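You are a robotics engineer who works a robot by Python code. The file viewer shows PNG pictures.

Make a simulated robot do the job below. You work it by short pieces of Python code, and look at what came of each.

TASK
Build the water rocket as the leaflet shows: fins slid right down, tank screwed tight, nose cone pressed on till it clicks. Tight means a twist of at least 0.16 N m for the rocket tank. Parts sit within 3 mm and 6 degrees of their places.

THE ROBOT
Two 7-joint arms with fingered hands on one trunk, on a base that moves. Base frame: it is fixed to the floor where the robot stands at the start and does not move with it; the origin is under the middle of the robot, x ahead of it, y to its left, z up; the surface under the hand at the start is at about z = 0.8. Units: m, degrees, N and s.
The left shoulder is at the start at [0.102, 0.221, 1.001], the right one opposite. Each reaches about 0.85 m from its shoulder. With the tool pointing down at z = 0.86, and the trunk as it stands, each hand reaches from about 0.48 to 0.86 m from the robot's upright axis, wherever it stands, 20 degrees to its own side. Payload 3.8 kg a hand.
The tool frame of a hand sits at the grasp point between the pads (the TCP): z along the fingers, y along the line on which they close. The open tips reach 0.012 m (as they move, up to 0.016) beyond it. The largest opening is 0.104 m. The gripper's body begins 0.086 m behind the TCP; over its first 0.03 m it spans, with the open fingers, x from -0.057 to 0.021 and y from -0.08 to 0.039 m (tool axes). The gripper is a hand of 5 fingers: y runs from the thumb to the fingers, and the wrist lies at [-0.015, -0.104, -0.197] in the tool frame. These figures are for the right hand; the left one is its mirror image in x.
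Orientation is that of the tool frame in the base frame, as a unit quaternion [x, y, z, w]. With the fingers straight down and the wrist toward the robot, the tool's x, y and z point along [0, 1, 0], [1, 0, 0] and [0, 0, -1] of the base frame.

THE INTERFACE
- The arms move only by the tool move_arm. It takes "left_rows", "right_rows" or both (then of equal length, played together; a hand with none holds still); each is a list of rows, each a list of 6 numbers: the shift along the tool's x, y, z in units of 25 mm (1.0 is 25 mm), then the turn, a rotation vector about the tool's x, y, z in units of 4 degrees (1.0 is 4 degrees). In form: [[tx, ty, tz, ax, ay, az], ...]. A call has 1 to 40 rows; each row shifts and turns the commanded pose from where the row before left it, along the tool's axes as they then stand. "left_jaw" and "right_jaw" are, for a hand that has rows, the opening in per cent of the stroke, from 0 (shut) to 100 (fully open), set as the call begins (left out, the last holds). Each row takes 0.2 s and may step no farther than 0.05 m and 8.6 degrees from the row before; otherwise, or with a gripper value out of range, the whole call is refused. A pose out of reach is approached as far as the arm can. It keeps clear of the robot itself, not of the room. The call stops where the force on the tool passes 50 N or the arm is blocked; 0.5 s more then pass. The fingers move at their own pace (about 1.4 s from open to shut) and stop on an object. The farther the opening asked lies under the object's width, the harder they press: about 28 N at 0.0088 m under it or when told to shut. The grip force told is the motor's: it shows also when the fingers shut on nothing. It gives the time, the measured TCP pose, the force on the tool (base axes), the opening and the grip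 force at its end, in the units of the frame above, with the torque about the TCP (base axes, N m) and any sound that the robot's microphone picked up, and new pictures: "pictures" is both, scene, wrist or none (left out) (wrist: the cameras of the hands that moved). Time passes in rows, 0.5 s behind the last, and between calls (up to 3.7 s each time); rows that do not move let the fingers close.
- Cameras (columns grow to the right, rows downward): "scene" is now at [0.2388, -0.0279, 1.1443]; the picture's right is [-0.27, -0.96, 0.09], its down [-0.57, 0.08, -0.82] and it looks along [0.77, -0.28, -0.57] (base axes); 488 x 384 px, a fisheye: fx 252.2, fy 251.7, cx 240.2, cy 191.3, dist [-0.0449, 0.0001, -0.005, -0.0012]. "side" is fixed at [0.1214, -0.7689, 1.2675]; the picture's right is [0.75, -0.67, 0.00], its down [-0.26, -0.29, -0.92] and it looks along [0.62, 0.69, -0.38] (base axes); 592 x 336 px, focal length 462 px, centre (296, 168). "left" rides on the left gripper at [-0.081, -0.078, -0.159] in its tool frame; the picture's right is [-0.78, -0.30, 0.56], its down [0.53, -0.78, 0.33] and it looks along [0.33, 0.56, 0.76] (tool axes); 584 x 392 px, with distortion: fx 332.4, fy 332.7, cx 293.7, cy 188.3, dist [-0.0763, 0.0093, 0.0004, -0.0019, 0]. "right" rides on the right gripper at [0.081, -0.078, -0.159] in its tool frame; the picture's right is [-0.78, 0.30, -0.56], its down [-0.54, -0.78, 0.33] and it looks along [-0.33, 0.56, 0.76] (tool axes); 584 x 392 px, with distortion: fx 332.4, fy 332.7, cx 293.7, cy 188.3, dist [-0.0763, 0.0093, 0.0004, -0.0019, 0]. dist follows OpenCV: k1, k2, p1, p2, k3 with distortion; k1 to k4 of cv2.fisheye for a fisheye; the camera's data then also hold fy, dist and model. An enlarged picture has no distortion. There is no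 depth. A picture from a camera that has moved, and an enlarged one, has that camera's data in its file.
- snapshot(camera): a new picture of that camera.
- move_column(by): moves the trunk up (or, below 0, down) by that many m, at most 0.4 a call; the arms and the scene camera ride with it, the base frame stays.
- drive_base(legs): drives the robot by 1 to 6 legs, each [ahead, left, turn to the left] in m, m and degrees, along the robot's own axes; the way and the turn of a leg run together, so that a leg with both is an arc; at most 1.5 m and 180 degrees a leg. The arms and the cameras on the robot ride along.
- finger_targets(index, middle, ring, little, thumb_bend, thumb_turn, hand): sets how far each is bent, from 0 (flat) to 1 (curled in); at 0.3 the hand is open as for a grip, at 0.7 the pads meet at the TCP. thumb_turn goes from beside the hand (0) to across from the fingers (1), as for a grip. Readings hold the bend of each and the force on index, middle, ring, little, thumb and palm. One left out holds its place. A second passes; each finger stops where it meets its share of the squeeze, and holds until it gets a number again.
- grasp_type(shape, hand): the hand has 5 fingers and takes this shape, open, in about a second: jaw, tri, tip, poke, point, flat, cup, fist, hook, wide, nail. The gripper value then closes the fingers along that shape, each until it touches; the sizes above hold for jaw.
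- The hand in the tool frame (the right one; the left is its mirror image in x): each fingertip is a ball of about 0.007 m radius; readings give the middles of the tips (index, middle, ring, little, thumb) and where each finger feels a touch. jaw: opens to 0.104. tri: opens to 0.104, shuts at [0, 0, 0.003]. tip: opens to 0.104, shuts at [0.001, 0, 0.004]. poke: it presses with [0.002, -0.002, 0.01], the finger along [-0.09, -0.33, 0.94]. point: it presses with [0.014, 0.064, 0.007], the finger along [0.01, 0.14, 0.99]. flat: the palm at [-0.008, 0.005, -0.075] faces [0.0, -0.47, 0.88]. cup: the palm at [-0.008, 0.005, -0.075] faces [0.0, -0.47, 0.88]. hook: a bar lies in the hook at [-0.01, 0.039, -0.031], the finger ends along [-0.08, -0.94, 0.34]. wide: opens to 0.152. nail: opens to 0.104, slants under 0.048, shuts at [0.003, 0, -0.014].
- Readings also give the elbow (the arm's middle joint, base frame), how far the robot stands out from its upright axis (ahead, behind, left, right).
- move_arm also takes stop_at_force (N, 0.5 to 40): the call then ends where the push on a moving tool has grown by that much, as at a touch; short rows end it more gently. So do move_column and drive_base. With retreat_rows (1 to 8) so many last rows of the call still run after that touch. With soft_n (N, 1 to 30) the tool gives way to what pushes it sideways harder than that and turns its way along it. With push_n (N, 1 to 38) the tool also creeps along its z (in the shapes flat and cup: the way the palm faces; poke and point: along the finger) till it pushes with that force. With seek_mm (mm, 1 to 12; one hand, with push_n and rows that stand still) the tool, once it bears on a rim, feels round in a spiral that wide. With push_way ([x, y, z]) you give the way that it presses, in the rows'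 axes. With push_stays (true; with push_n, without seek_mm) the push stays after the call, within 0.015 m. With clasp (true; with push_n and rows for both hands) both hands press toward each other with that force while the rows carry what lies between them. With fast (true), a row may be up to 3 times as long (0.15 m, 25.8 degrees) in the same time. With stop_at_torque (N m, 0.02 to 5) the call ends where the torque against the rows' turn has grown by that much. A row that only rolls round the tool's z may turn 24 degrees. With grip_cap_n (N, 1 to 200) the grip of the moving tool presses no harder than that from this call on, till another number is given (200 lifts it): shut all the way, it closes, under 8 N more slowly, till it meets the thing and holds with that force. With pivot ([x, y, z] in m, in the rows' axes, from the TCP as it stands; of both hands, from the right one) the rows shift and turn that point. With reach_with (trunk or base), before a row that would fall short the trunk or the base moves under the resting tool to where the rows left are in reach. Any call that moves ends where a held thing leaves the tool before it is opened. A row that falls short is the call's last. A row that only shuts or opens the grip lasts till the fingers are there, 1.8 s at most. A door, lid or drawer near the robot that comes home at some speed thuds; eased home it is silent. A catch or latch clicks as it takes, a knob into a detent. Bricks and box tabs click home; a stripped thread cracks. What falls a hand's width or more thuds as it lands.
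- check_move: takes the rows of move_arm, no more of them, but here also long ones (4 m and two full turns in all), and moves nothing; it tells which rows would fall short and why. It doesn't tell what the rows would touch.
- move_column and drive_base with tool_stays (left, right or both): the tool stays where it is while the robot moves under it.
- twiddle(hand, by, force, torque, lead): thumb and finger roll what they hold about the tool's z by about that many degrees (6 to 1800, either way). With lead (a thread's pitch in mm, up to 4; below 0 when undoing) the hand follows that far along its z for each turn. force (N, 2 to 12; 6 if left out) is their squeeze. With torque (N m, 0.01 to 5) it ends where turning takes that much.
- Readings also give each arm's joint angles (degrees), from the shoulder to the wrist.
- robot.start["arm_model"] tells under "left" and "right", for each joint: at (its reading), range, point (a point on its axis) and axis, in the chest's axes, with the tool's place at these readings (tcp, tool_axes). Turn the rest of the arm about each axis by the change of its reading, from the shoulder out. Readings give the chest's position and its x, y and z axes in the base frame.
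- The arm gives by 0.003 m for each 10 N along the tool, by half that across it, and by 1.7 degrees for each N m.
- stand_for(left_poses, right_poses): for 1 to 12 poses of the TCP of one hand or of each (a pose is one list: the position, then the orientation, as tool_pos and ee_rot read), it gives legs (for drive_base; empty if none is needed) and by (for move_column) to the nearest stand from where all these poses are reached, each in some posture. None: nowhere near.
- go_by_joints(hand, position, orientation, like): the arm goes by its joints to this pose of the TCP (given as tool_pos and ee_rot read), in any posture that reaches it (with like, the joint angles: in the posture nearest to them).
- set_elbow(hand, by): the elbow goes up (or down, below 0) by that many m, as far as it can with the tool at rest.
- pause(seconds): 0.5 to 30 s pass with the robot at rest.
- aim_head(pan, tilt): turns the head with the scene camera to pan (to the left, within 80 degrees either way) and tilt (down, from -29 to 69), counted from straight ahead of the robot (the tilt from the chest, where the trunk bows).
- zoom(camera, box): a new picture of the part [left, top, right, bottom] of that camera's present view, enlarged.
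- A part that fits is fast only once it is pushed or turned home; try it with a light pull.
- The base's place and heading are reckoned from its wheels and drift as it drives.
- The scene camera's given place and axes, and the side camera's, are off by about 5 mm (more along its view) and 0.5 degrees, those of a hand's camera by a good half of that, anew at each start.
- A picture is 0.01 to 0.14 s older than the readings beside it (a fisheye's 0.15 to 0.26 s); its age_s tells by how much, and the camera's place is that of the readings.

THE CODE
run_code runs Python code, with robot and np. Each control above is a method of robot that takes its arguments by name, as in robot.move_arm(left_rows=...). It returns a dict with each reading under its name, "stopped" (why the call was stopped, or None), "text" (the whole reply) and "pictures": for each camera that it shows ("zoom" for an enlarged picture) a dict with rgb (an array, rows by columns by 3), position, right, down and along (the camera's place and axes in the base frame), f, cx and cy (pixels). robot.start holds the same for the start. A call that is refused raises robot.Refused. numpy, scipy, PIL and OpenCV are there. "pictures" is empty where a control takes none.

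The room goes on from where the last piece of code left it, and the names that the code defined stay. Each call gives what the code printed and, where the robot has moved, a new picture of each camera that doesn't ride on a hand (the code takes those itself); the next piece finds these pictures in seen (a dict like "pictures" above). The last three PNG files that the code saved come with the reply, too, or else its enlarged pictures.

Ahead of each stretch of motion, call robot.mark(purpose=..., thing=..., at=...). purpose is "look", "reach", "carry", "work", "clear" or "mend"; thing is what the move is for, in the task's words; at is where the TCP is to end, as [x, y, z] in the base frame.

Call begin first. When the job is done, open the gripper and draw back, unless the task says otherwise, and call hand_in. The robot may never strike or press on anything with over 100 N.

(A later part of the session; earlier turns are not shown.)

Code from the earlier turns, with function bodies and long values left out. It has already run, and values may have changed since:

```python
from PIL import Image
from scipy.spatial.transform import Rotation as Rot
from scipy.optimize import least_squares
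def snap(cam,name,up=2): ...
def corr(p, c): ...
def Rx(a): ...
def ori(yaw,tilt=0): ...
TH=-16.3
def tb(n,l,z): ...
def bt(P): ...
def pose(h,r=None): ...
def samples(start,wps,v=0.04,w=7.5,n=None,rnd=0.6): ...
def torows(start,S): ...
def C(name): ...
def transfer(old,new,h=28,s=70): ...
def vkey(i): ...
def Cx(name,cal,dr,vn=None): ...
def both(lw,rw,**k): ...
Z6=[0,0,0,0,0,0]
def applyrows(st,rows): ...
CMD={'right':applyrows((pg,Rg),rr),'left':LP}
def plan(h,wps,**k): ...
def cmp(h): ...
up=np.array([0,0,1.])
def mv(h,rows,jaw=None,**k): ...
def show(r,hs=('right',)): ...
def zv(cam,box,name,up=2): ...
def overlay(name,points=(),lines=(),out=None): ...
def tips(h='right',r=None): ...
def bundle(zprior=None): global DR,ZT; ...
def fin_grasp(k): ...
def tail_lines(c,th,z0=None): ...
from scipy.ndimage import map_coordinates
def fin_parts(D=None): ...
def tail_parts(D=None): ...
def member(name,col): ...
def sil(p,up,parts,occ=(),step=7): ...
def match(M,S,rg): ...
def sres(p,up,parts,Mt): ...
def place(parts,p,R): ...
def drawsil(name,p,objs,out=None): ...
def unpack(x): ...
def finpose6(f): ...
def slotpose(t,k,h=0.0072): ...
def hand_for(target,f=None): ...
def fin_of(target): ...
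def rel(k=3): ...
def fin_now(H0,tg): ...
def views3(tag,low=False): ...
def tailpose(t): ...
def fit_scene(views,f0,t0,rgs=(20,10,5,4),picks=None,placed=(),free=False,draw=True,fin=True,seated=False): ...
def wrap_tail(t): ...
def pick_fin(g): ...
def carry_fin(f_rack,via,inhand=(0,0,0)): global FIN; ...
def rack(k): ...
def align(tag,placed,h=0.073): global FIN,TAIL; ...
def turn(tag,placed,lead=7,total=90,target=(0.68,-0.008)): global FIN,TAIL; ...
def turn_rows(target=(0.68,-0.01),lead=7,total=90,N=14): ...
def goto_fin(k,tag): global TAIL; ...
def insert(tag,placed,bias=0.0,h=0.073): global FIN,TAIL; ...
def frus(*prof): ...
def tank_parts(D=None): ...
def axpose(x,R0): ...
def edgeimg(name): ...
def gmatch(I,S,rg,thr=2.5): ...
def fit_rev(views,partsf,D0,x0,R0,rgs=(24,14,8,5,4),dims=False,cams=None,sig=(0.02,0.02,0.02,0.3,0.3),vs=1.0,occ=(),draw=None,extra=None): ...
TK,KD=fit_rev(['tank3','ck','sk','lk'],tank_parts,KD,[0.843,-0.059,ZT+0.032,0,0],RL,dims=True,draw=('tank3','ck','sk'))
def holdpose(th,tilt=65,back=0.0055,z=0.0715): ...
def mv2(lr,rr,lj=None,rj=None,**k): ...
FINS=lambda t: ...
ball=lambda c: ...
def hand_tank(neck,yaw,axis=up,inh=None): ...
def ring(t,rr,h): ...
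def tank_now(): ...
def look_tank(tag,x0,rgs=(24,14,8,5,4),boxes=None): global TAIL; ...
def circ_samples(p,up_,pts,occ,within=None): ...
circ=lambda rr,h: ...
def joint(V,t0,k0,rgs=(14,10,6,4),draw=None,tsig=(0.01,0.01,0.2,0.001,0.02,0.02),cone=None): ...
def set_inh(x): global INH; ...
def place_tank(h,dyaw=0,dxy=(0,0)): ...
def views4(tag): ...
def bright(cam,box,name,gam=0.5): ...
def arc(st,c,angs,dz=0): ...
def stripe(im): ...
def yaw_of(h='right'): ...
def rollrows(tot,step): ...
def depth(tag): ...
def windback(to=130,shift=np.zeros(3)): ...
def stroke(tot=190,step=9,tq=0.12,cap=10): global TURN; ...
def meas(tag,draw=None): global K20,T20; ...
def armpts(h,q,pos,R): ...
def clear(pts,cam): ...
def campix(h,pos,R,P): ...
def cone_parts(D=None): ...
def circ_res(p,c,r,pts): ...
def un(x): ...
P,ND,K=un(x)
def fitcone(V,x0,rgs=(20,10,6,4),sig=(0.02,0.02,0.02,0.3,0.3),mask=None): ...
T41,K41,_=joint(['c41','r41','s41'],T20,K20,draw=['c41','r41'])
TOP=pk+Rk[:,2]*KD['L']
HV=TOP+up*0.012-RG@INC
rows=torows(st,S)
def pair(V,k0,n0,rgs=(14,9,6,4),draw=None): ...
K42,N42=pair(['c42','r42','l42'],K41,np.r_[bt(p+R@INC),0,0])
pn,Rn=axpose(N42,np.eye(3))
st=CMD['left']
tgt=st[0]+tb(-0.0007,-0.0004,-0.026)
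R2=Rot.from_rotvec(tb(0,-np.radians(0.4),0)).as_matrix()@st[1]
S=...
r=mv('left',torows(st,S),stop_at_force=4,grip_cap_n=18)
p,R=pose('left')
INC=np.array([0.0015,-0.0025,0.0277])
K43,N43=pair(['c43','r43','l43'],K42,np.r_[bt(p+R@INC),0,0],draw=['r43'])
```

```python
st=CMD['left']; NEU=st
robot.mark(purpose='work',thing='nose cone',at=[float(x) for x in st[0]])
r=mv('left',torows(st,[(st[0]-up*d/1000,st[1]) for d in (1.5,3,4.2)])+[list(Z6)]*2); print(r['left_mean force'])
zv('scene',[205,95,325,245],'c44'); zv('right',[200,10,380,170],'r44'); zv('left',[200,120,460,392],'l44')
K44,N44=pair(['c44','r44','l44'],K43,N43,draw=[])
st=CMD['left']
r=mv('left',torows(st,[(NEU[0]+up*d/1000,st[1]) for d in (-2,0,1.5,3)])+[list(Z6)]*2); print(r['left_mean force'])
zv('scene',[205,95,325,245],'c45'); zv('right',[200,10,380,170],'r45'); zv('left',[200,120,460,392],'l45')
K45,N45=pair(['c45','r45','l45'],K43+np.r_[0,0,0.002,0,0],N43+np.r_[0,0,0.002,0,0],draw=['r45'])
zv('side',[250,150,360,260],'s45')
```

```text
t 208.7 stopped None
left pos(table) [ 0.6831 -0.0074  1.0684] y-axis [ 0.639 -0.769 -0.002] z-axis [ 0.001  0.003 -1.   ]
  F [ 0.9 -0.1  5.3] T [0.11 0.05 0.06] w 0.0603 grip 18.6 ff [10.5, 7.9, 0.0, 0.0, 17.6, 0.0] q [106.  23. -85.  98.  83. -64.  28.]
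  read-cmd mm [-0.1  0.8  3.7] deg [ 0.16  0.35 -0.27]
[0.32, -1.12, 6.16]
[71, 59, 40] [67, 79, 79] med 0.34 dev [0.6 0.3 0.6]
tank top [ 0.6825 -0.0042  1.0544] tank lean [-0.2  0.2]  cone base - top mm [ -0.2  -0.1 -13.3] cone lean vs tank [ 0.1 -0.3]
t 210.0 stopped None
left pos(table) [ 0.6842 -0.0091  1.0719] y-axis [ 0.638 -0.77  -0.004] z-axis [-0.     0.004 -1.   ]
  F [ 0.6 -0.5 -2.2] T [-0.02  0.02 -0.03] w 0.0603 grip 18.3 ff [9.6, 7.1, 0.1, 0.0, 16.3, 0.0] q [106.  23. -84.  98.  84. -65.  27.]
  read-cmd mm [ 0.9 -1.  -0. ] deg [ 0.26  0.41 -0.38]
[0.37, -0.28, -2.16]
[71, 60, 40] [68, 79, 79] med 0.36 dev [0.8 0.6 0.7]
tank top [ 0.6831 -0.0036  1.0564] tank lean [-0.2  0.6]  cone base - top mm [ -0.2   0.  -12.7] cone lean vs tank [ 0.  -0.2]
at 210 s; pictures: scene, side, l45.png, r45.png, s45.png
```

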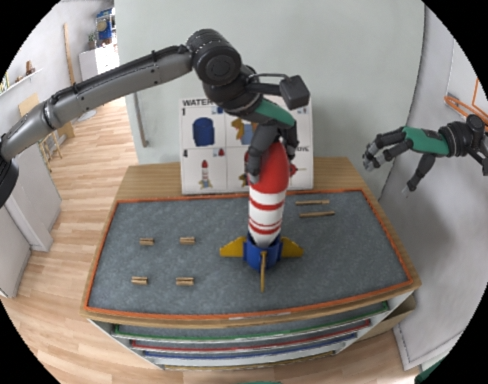

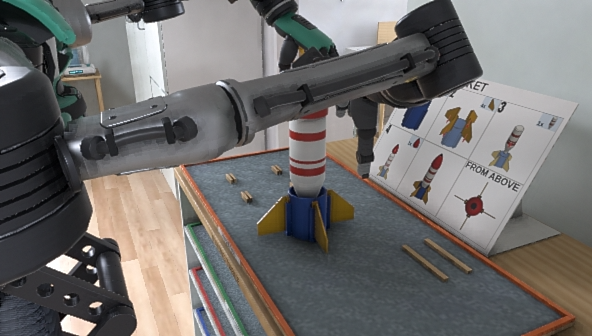

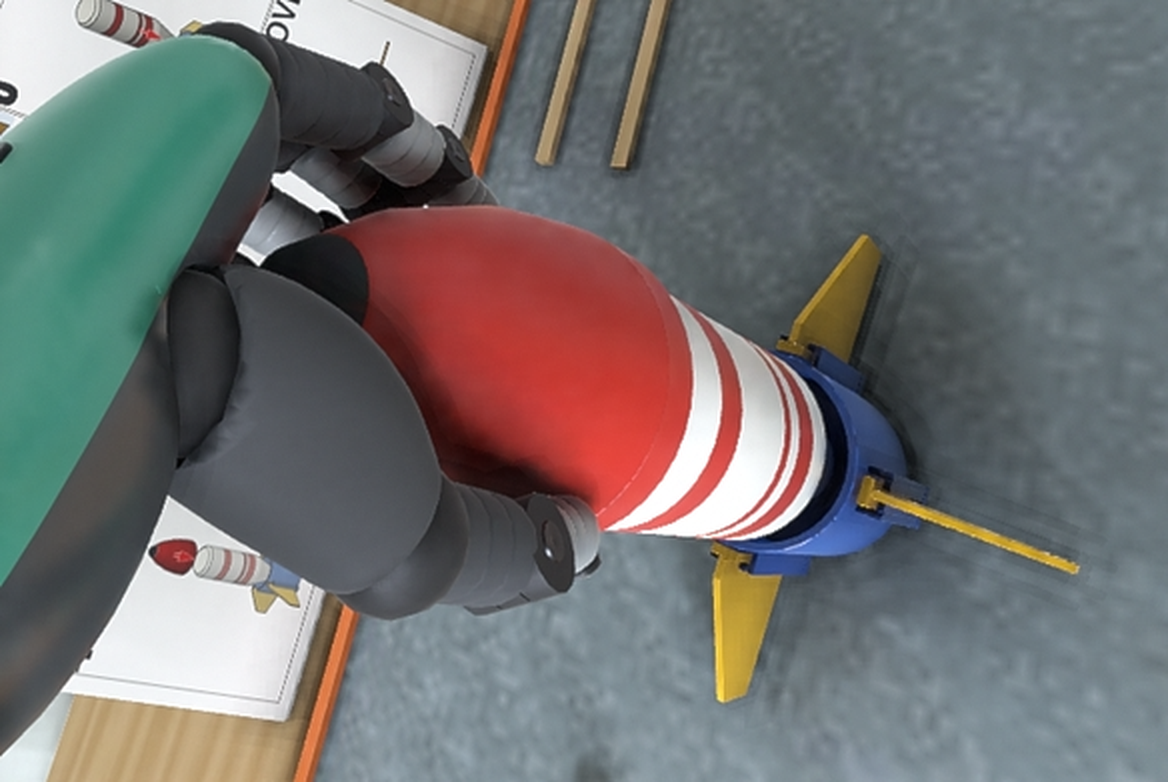

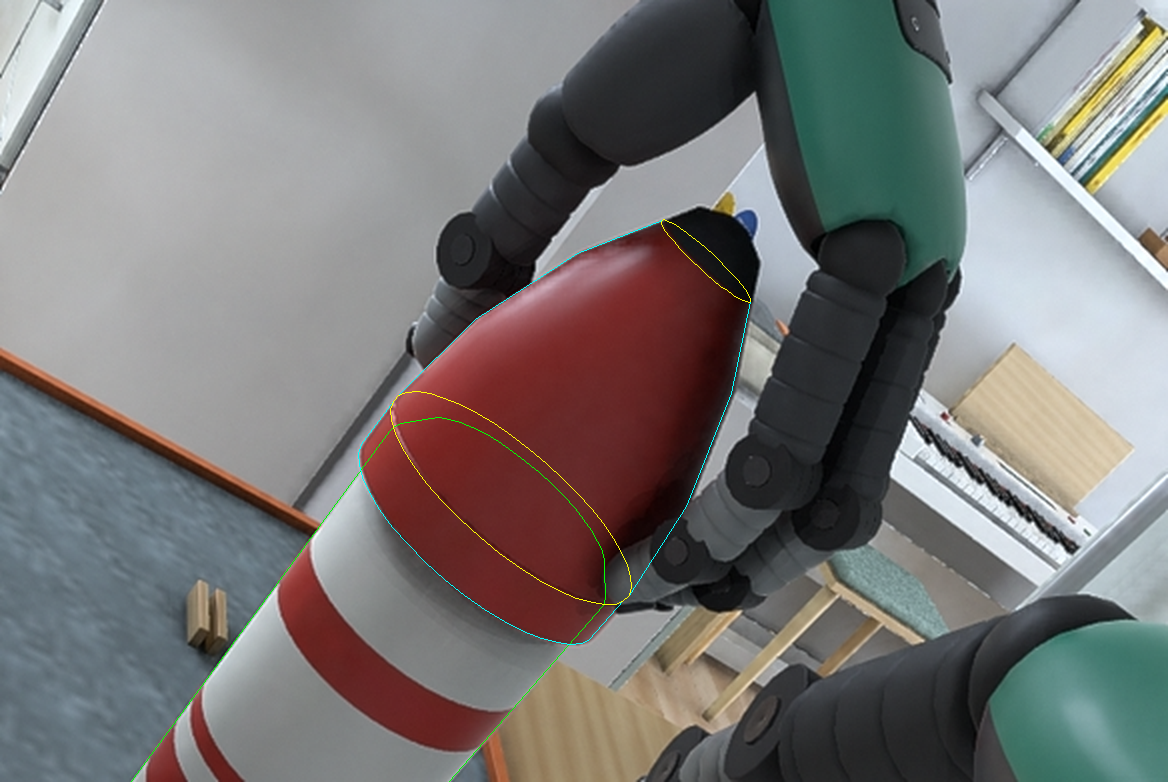

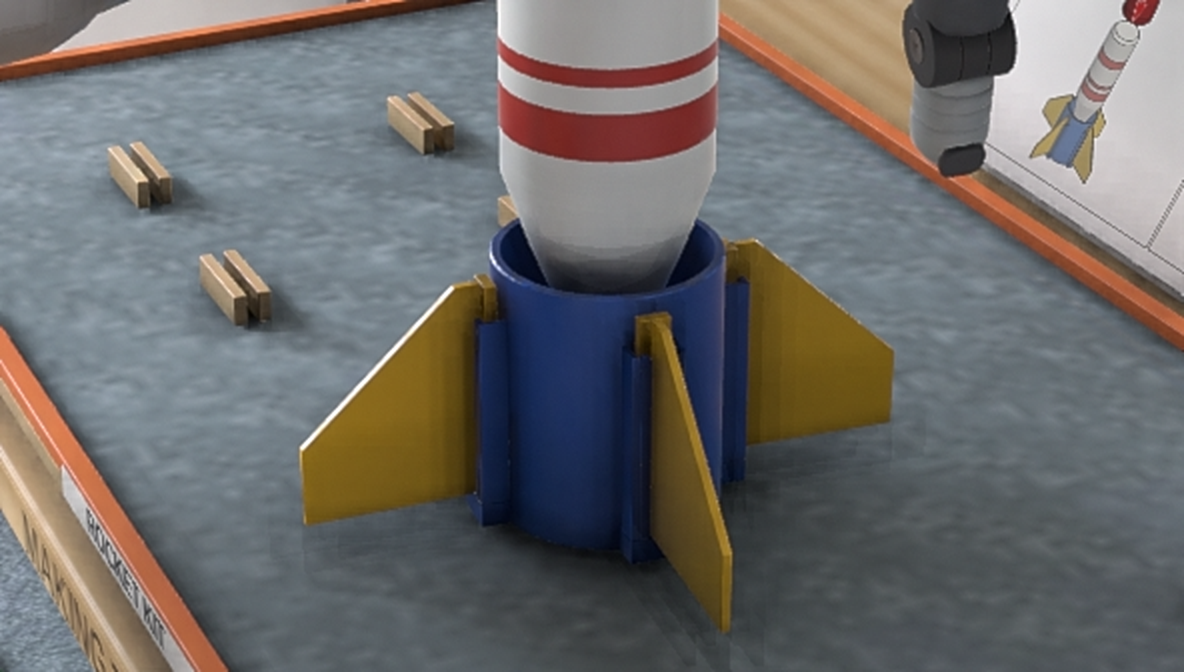

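```python
st=CMD['left']
robot.mark(purpose='carry',thing='water rocket',at=[float(x) for x in NEU[0]])
r=mv('left',torows(st,[(NEU[0]+up*d/1000,st[1]) for d in (2,0.8,-0.3)])); print(r['left_wrist_force'])
if r['left_wrist_force'][2]>-1.3:
    st=CMD['left']; END=tb(0.63,0.25,1.12)
    robot.mark(purpose='clear',thing='water rocket',at=[float(x) for x in END])
    S=[st]*3+samples(st,[(st[0]+up*0.105,st[1],0.022),(tb(0.665,0.12,1.175),ori(TH-55),0.035),(END,ori(TH-62)@Rx(-12),0.035)])
    tipc=np.r_[TOP[:2],1.136]
    for p,R in S[3:]:
        print([(round(1000*np.linalg.norm((p+R@t-tipc)[:2])),round(1000*(p+R@t-tipc)[2])) for t in (np.array([-0.006,0.058,0.01]),np.array([0.011,0.058,0.01]),np.array([0.028,0.058,0.008]))],end=' ')
    rows=torows(st,S); c=robot.check_move(left_rows=rows)['text']; print(c)
    if 'every row is in reach' in c: r=mv('left',rows,jaw=98)
    snap('left','L46'); snap('right','R46')
```

```text
t 211.0 stopped None
left pos(table) [ 0.6834 -0.0074  1.0707] y-axis [ 0.638 -0.77  -0.004] z-axis [-0.     0.004 -1.   ]
  F [-0.3 -0.2 -0.7] T [0.07 0.   0.01] w 0.0603 grip 17.9 ff [10.0, 7.0, 0.0, 0.1, 16.1, 0.0] q [106.  23. -84.  98.  83. -64.  28.]
  read-cmd mm [0.2 0.8 2.1] deg [ 0.26  0.41 -0.38]
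[-0.3, -0.1, -0.7]
[(61, -68), (61, -68), (65, -66)] [(61, -51), (61, -51), (65, -49)] [(61, -30), (61, -30), (65, -28)] [(61, -10), (61, -10), (65, -8)] [(60, 10), (60, 10), (65, 12)] [(51, 24), (53, 25), (60, 27)] [(30, 28), (39, 28), (53, 30)] [(26, 28), (43, 29), (60, 31)] [(50, 29), (64, 29), (80, 31)] [(79, 26), (91, 26), (104, 28)] [(107, 18), (117, 18), (129, 20)] [(136, 8), (144, 8), (154, 10)] [(164, -1), (172, -1), (181, 1)] [(189, -9), (196, -9), (204, -7)] [(203, -14), (209, -14), (216, -12)] every row is in reach
left fingertips at the last pose, as now bent (base frame): [[0.679, 0.027, 1.126], [0.695, 0.03, 1.126], [0.71, 0.041, 1.129], [0.725, 0.045, 1.141], [0.67, 0.103, 1.112]]
t 216.3 stopped None
left pos(table) [0.6325 0.2514 1.122 ] y-axis [ 0.453 -0.868  0.204] z-axis [ 0.098 -0.179 -0.979]
  F [-0.2  0.6 -0.7] T [-0.04 -0.01  0.  ] w 0.0985 grip 0.0 ff [0.0, 0.0, 0.0, 0.0, 0.0, 0.0] q [ 92.  76. -63. 119. 116. -64. -20.]
  read-cmd mm [2.5 1.4 2. ] deg [ 0.29 -0.09 -0.37]
at 216 s; pictures: scene, side, L46.png, R46.png
```

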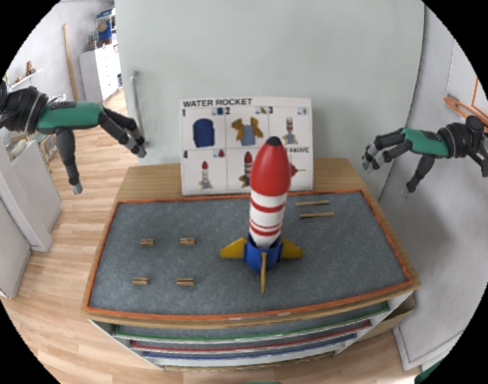

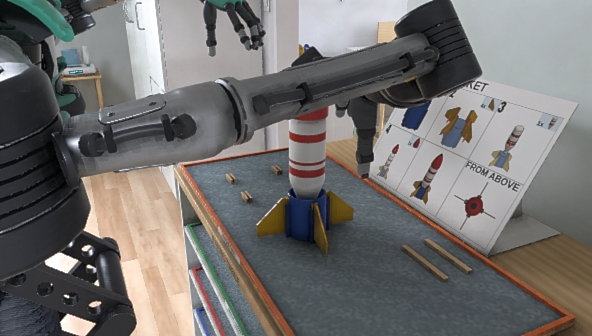

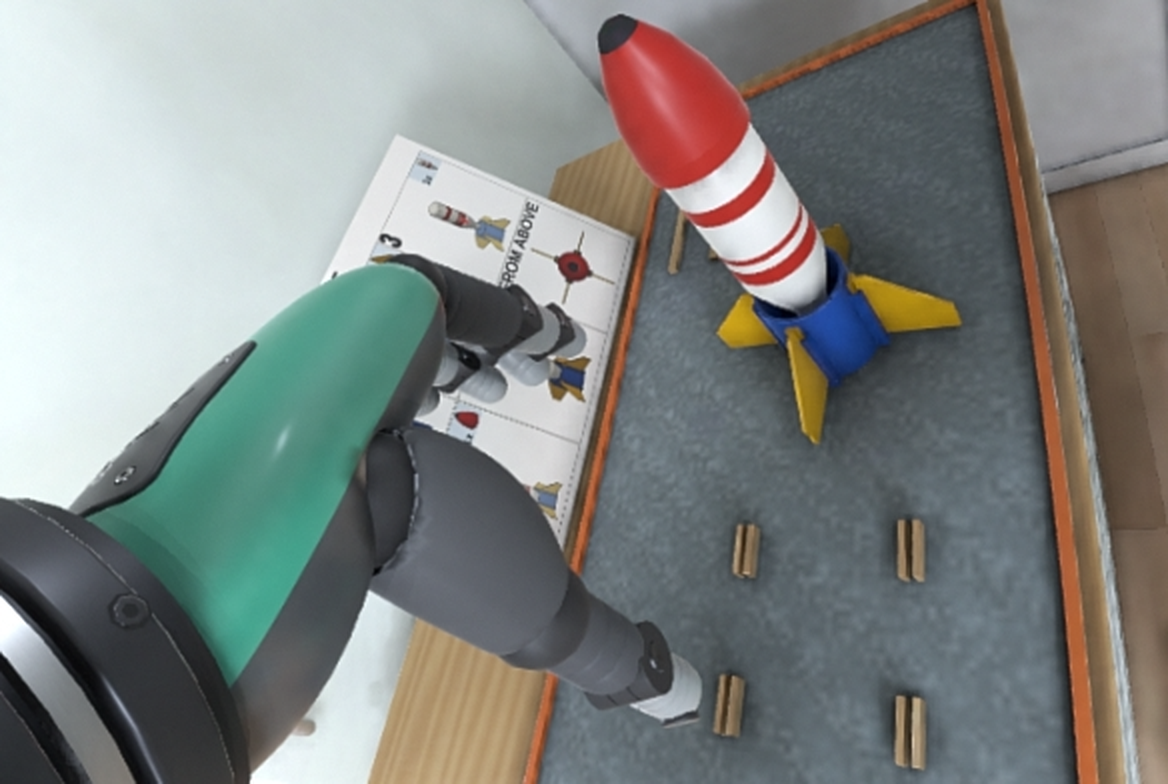

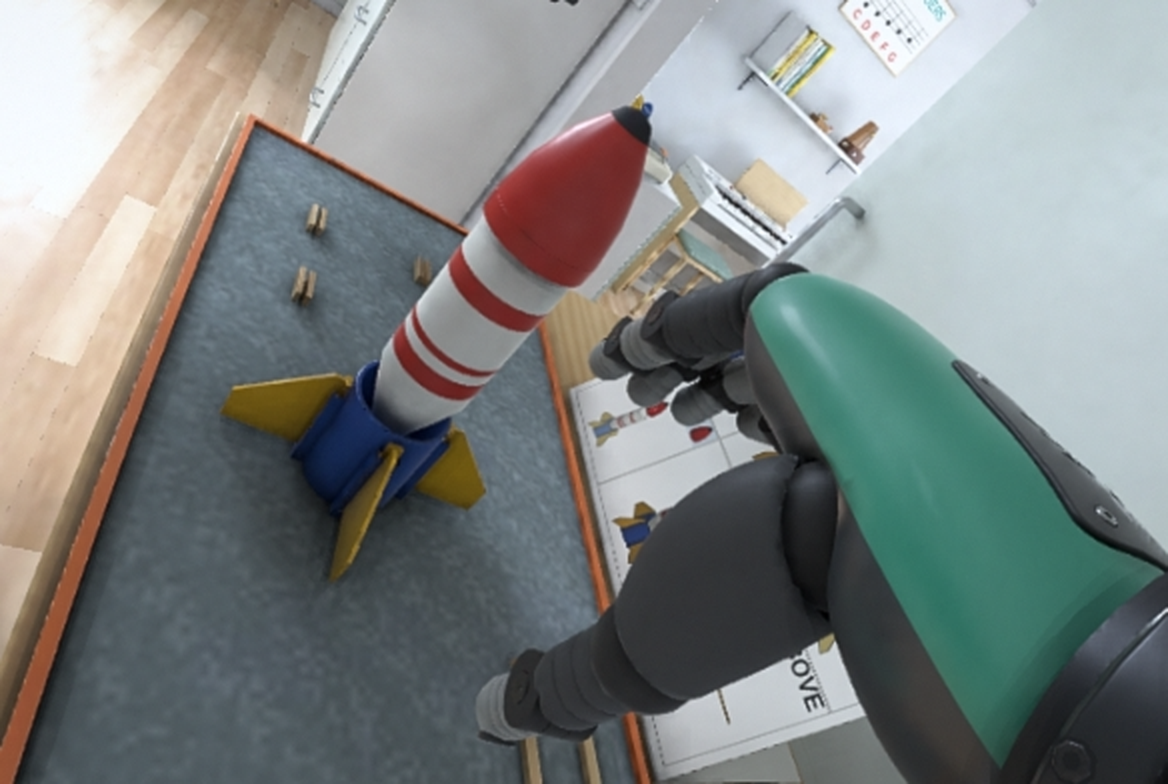

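```python
zv('scene',[210,205,315,300],'c47'); zv('right',[100,165,255,300],'r47'); zv('left',[345,100,495,230],'l47'); zv('side',[250,170,360,260],'s47')
V=['c47','r47','l47','s47']; CV=[C(v) for v in V]; MB=[member(v,'b') for v in V]; MY=[member(v,'y') for v in V]; nv=4
FP=fin_parts(); TP_=tail_parts(); KW=place(tank_parts(),*axpose(K43,np.eye(3)))
x=np.r_[T41,np.zeros(24),np.zeros(24)]; xi=x.copy()
def un(x):
    F=[]
    for k in range(4):
        p,R=slotpose(x[:6],k,0.0078); d=x[6+6*k:12+6*k]; F.append(place(FP,p+R@d[:3],R@Rot.from_rotvec(d[3:]).as_matrix()))
    return [corr(c,x[30+6*i:36+6*i]) for i,c in enumerate(CV)],place(TP_,*tailpose(x[:6])),F
for rg in (16,10,6,4):
    P,T,F=un(x); allF=[f for Fk in F for f in Fk]
    Mb=[match(m,sil(p,2,T,occ=KW+allF,step=8),rg) for p,m in zip(P,MB)]
    Mf=[[match(m,sil(p,2,F[k],occ=T+KW,step=7),rg) for p,m in zip(P,MY)] for k in range(4)]; c=max(1.2,rg/4)
    def res(x):
        P,T,F=un(x); e=np.concatenate([sres(p,2,T,m) for p,m in zip(P,Mb)]+[sres(p,2,F[k],m) for k in range(4) for p,m in zip(P,Mf[k])])
        return np.r_[np.sign(e)*c*np.sqrt(np.log1p((e/c)**2))/3,(x[30:].reshape(-1,6)/np.array([0.001]*3+[0.003]*3)).ravel(),(x[6:30].reshape(-1,6)/np.array([0.003]*3+[0.15]*3)).ravel(),(x[:6]-np.r_[xi[:3],0,0,0])/np.array([.01,.01,.2,.001,.01,.01])]
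    s=least_squares(res,x,x_scale=0.001,max_nfev=15); x=s.x
P,T,F=un(x); print('tail',np.round(x[:2],4),round(np.degrees(x[2]),1),np.round(np.degrees(x[4:6]),1),'med',round(3*np.median(np.abs(s.fun)),2))
for k in range(4): d=x[6+6*k:12+6*k]; print('fin',k,[len(m) for m in Mf[k]],'mm',np.round(1000*d[:3],1),'deg',np.round(np.degrees(d[3:]),1))
zv('scene',[205,125,325,275],'c48'); zv('right',[200,30,380,190],'r48'); zv('left',[270,0,460,170],'l48')
K48,N48=pair(['c48','r48','l48'],K43,N43,draw=[])
for v,p in zip(V[:3],P): drawsil(v,p,[(T,(255,255,0))]+[(Fk,(0,255,0)) for Fk in F])
```

```text
tail [ 0.6825 -0.0065] -5.7 [0.2 0.1] med 0.37
fin 0 [0, 63, 46, 70] mm [-0.7 -0.7  0.3] deg [0.7 0.3 0.4]
fin 1 [71, 0, 63, 0] mm [-0.7  0.2  0.5] deg [ 0.4  0.7 -0.5]
fin 2 [51, 92, 81, 84] mm [-0.7 -0.4 -0.6] deg [-1.   0.1  0. ]
fin 3 [67, 59, 25, 38] mm [-0.4  0.1  0.6] deg [ 0.4  0.7 -0. ]
[70, 82, 85] [97, 117, 120] med 0.33 dev [0.5 0.6 0.6]
tank top [ 0.6822 -0.0073  1.0546] tank lean [ 0. -0.]  cone base - top mm [ -0.3  -0.2 -13.9] cone lean vs tank [0.2 0.1]
at 216 s; pictures: c47.png, r47.png, l47.png
```

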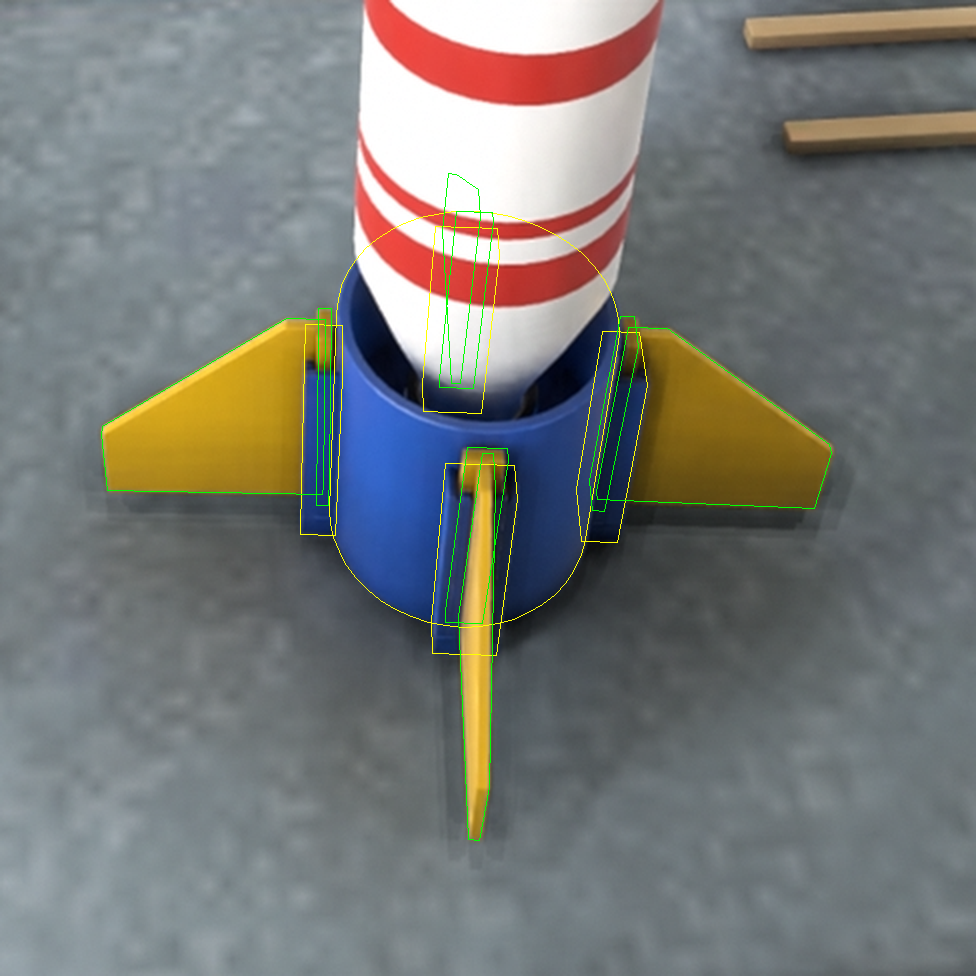

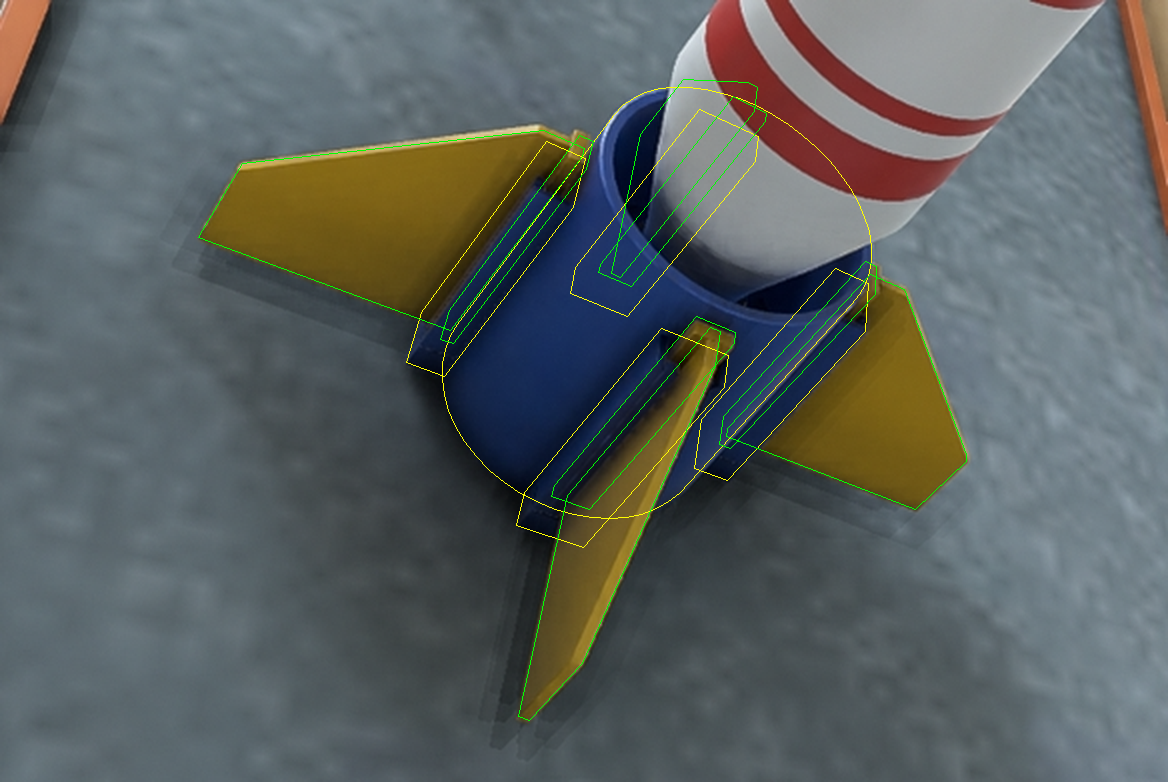

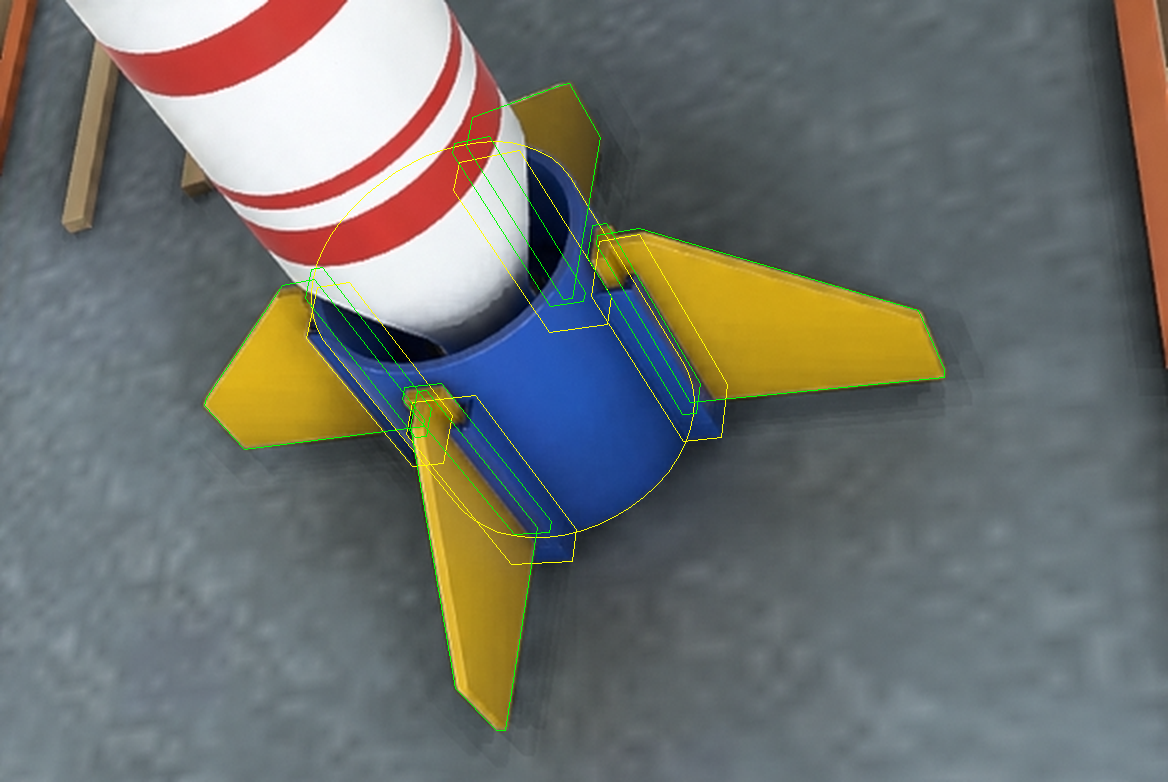

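```python
im=Image.open('lleaf.png').rotate(-58,center=(760,500),resample=Image.BICUBIC).crop((560,300,960,700)).resize((1200,1200),Image.LANCZOS)
im=Image.fromarray(np.clip((np.asarray(im.convert('RGB'))/255.)**0.6*300,0,255).astype('uint8')); im.save('leafcmp.png')
zv('side',[272,182,342,252],'s49')
im=Image.open('s49.png').convert('RGB'); Image.fromarray(np.clip((np.asarray(im)/255.)**0.6*300,0,255).astype('uint8')).save('s49b.png')
```

```text
at 216 s; pictures: leafcmp.png, s49.png, s49b.png
```

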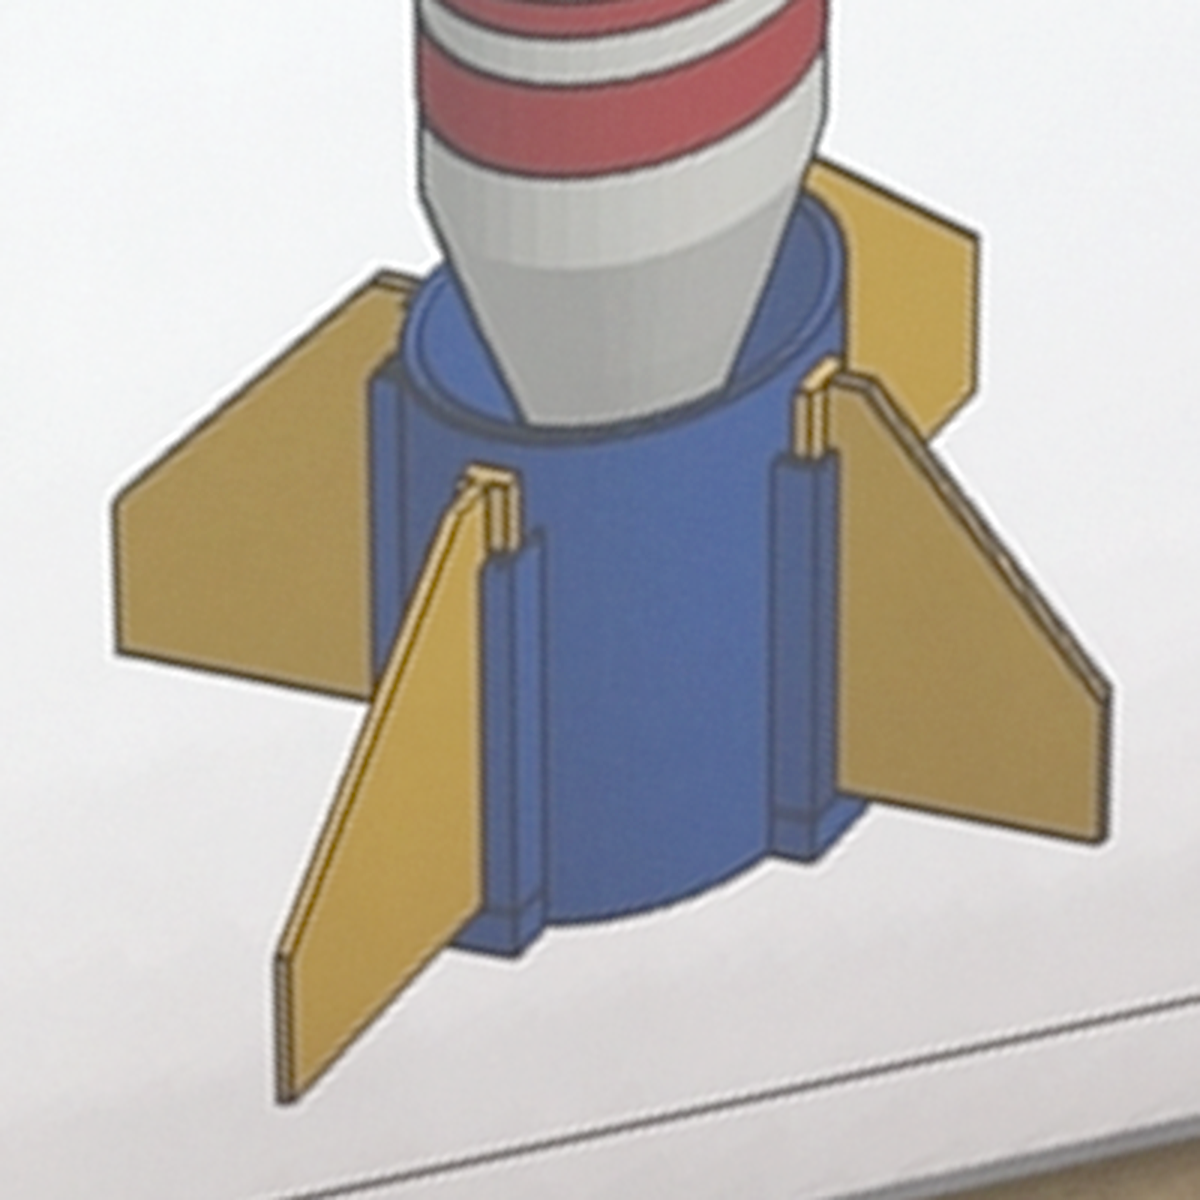

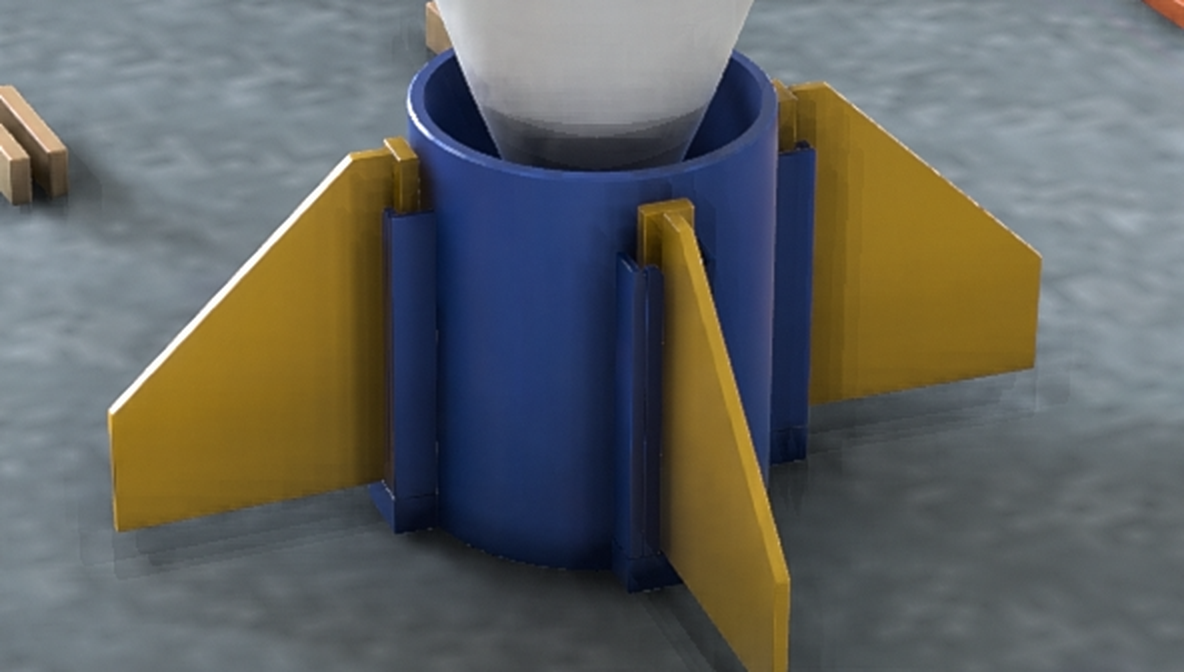

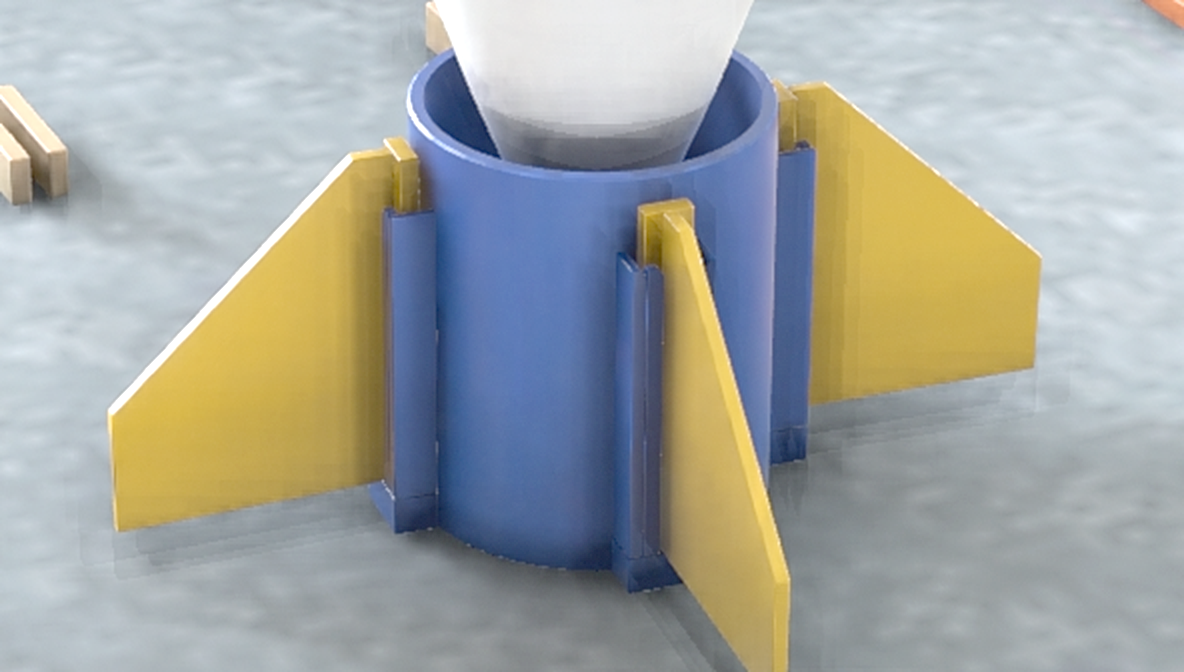

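Request:
hand_in()

```text
Handed in.
```

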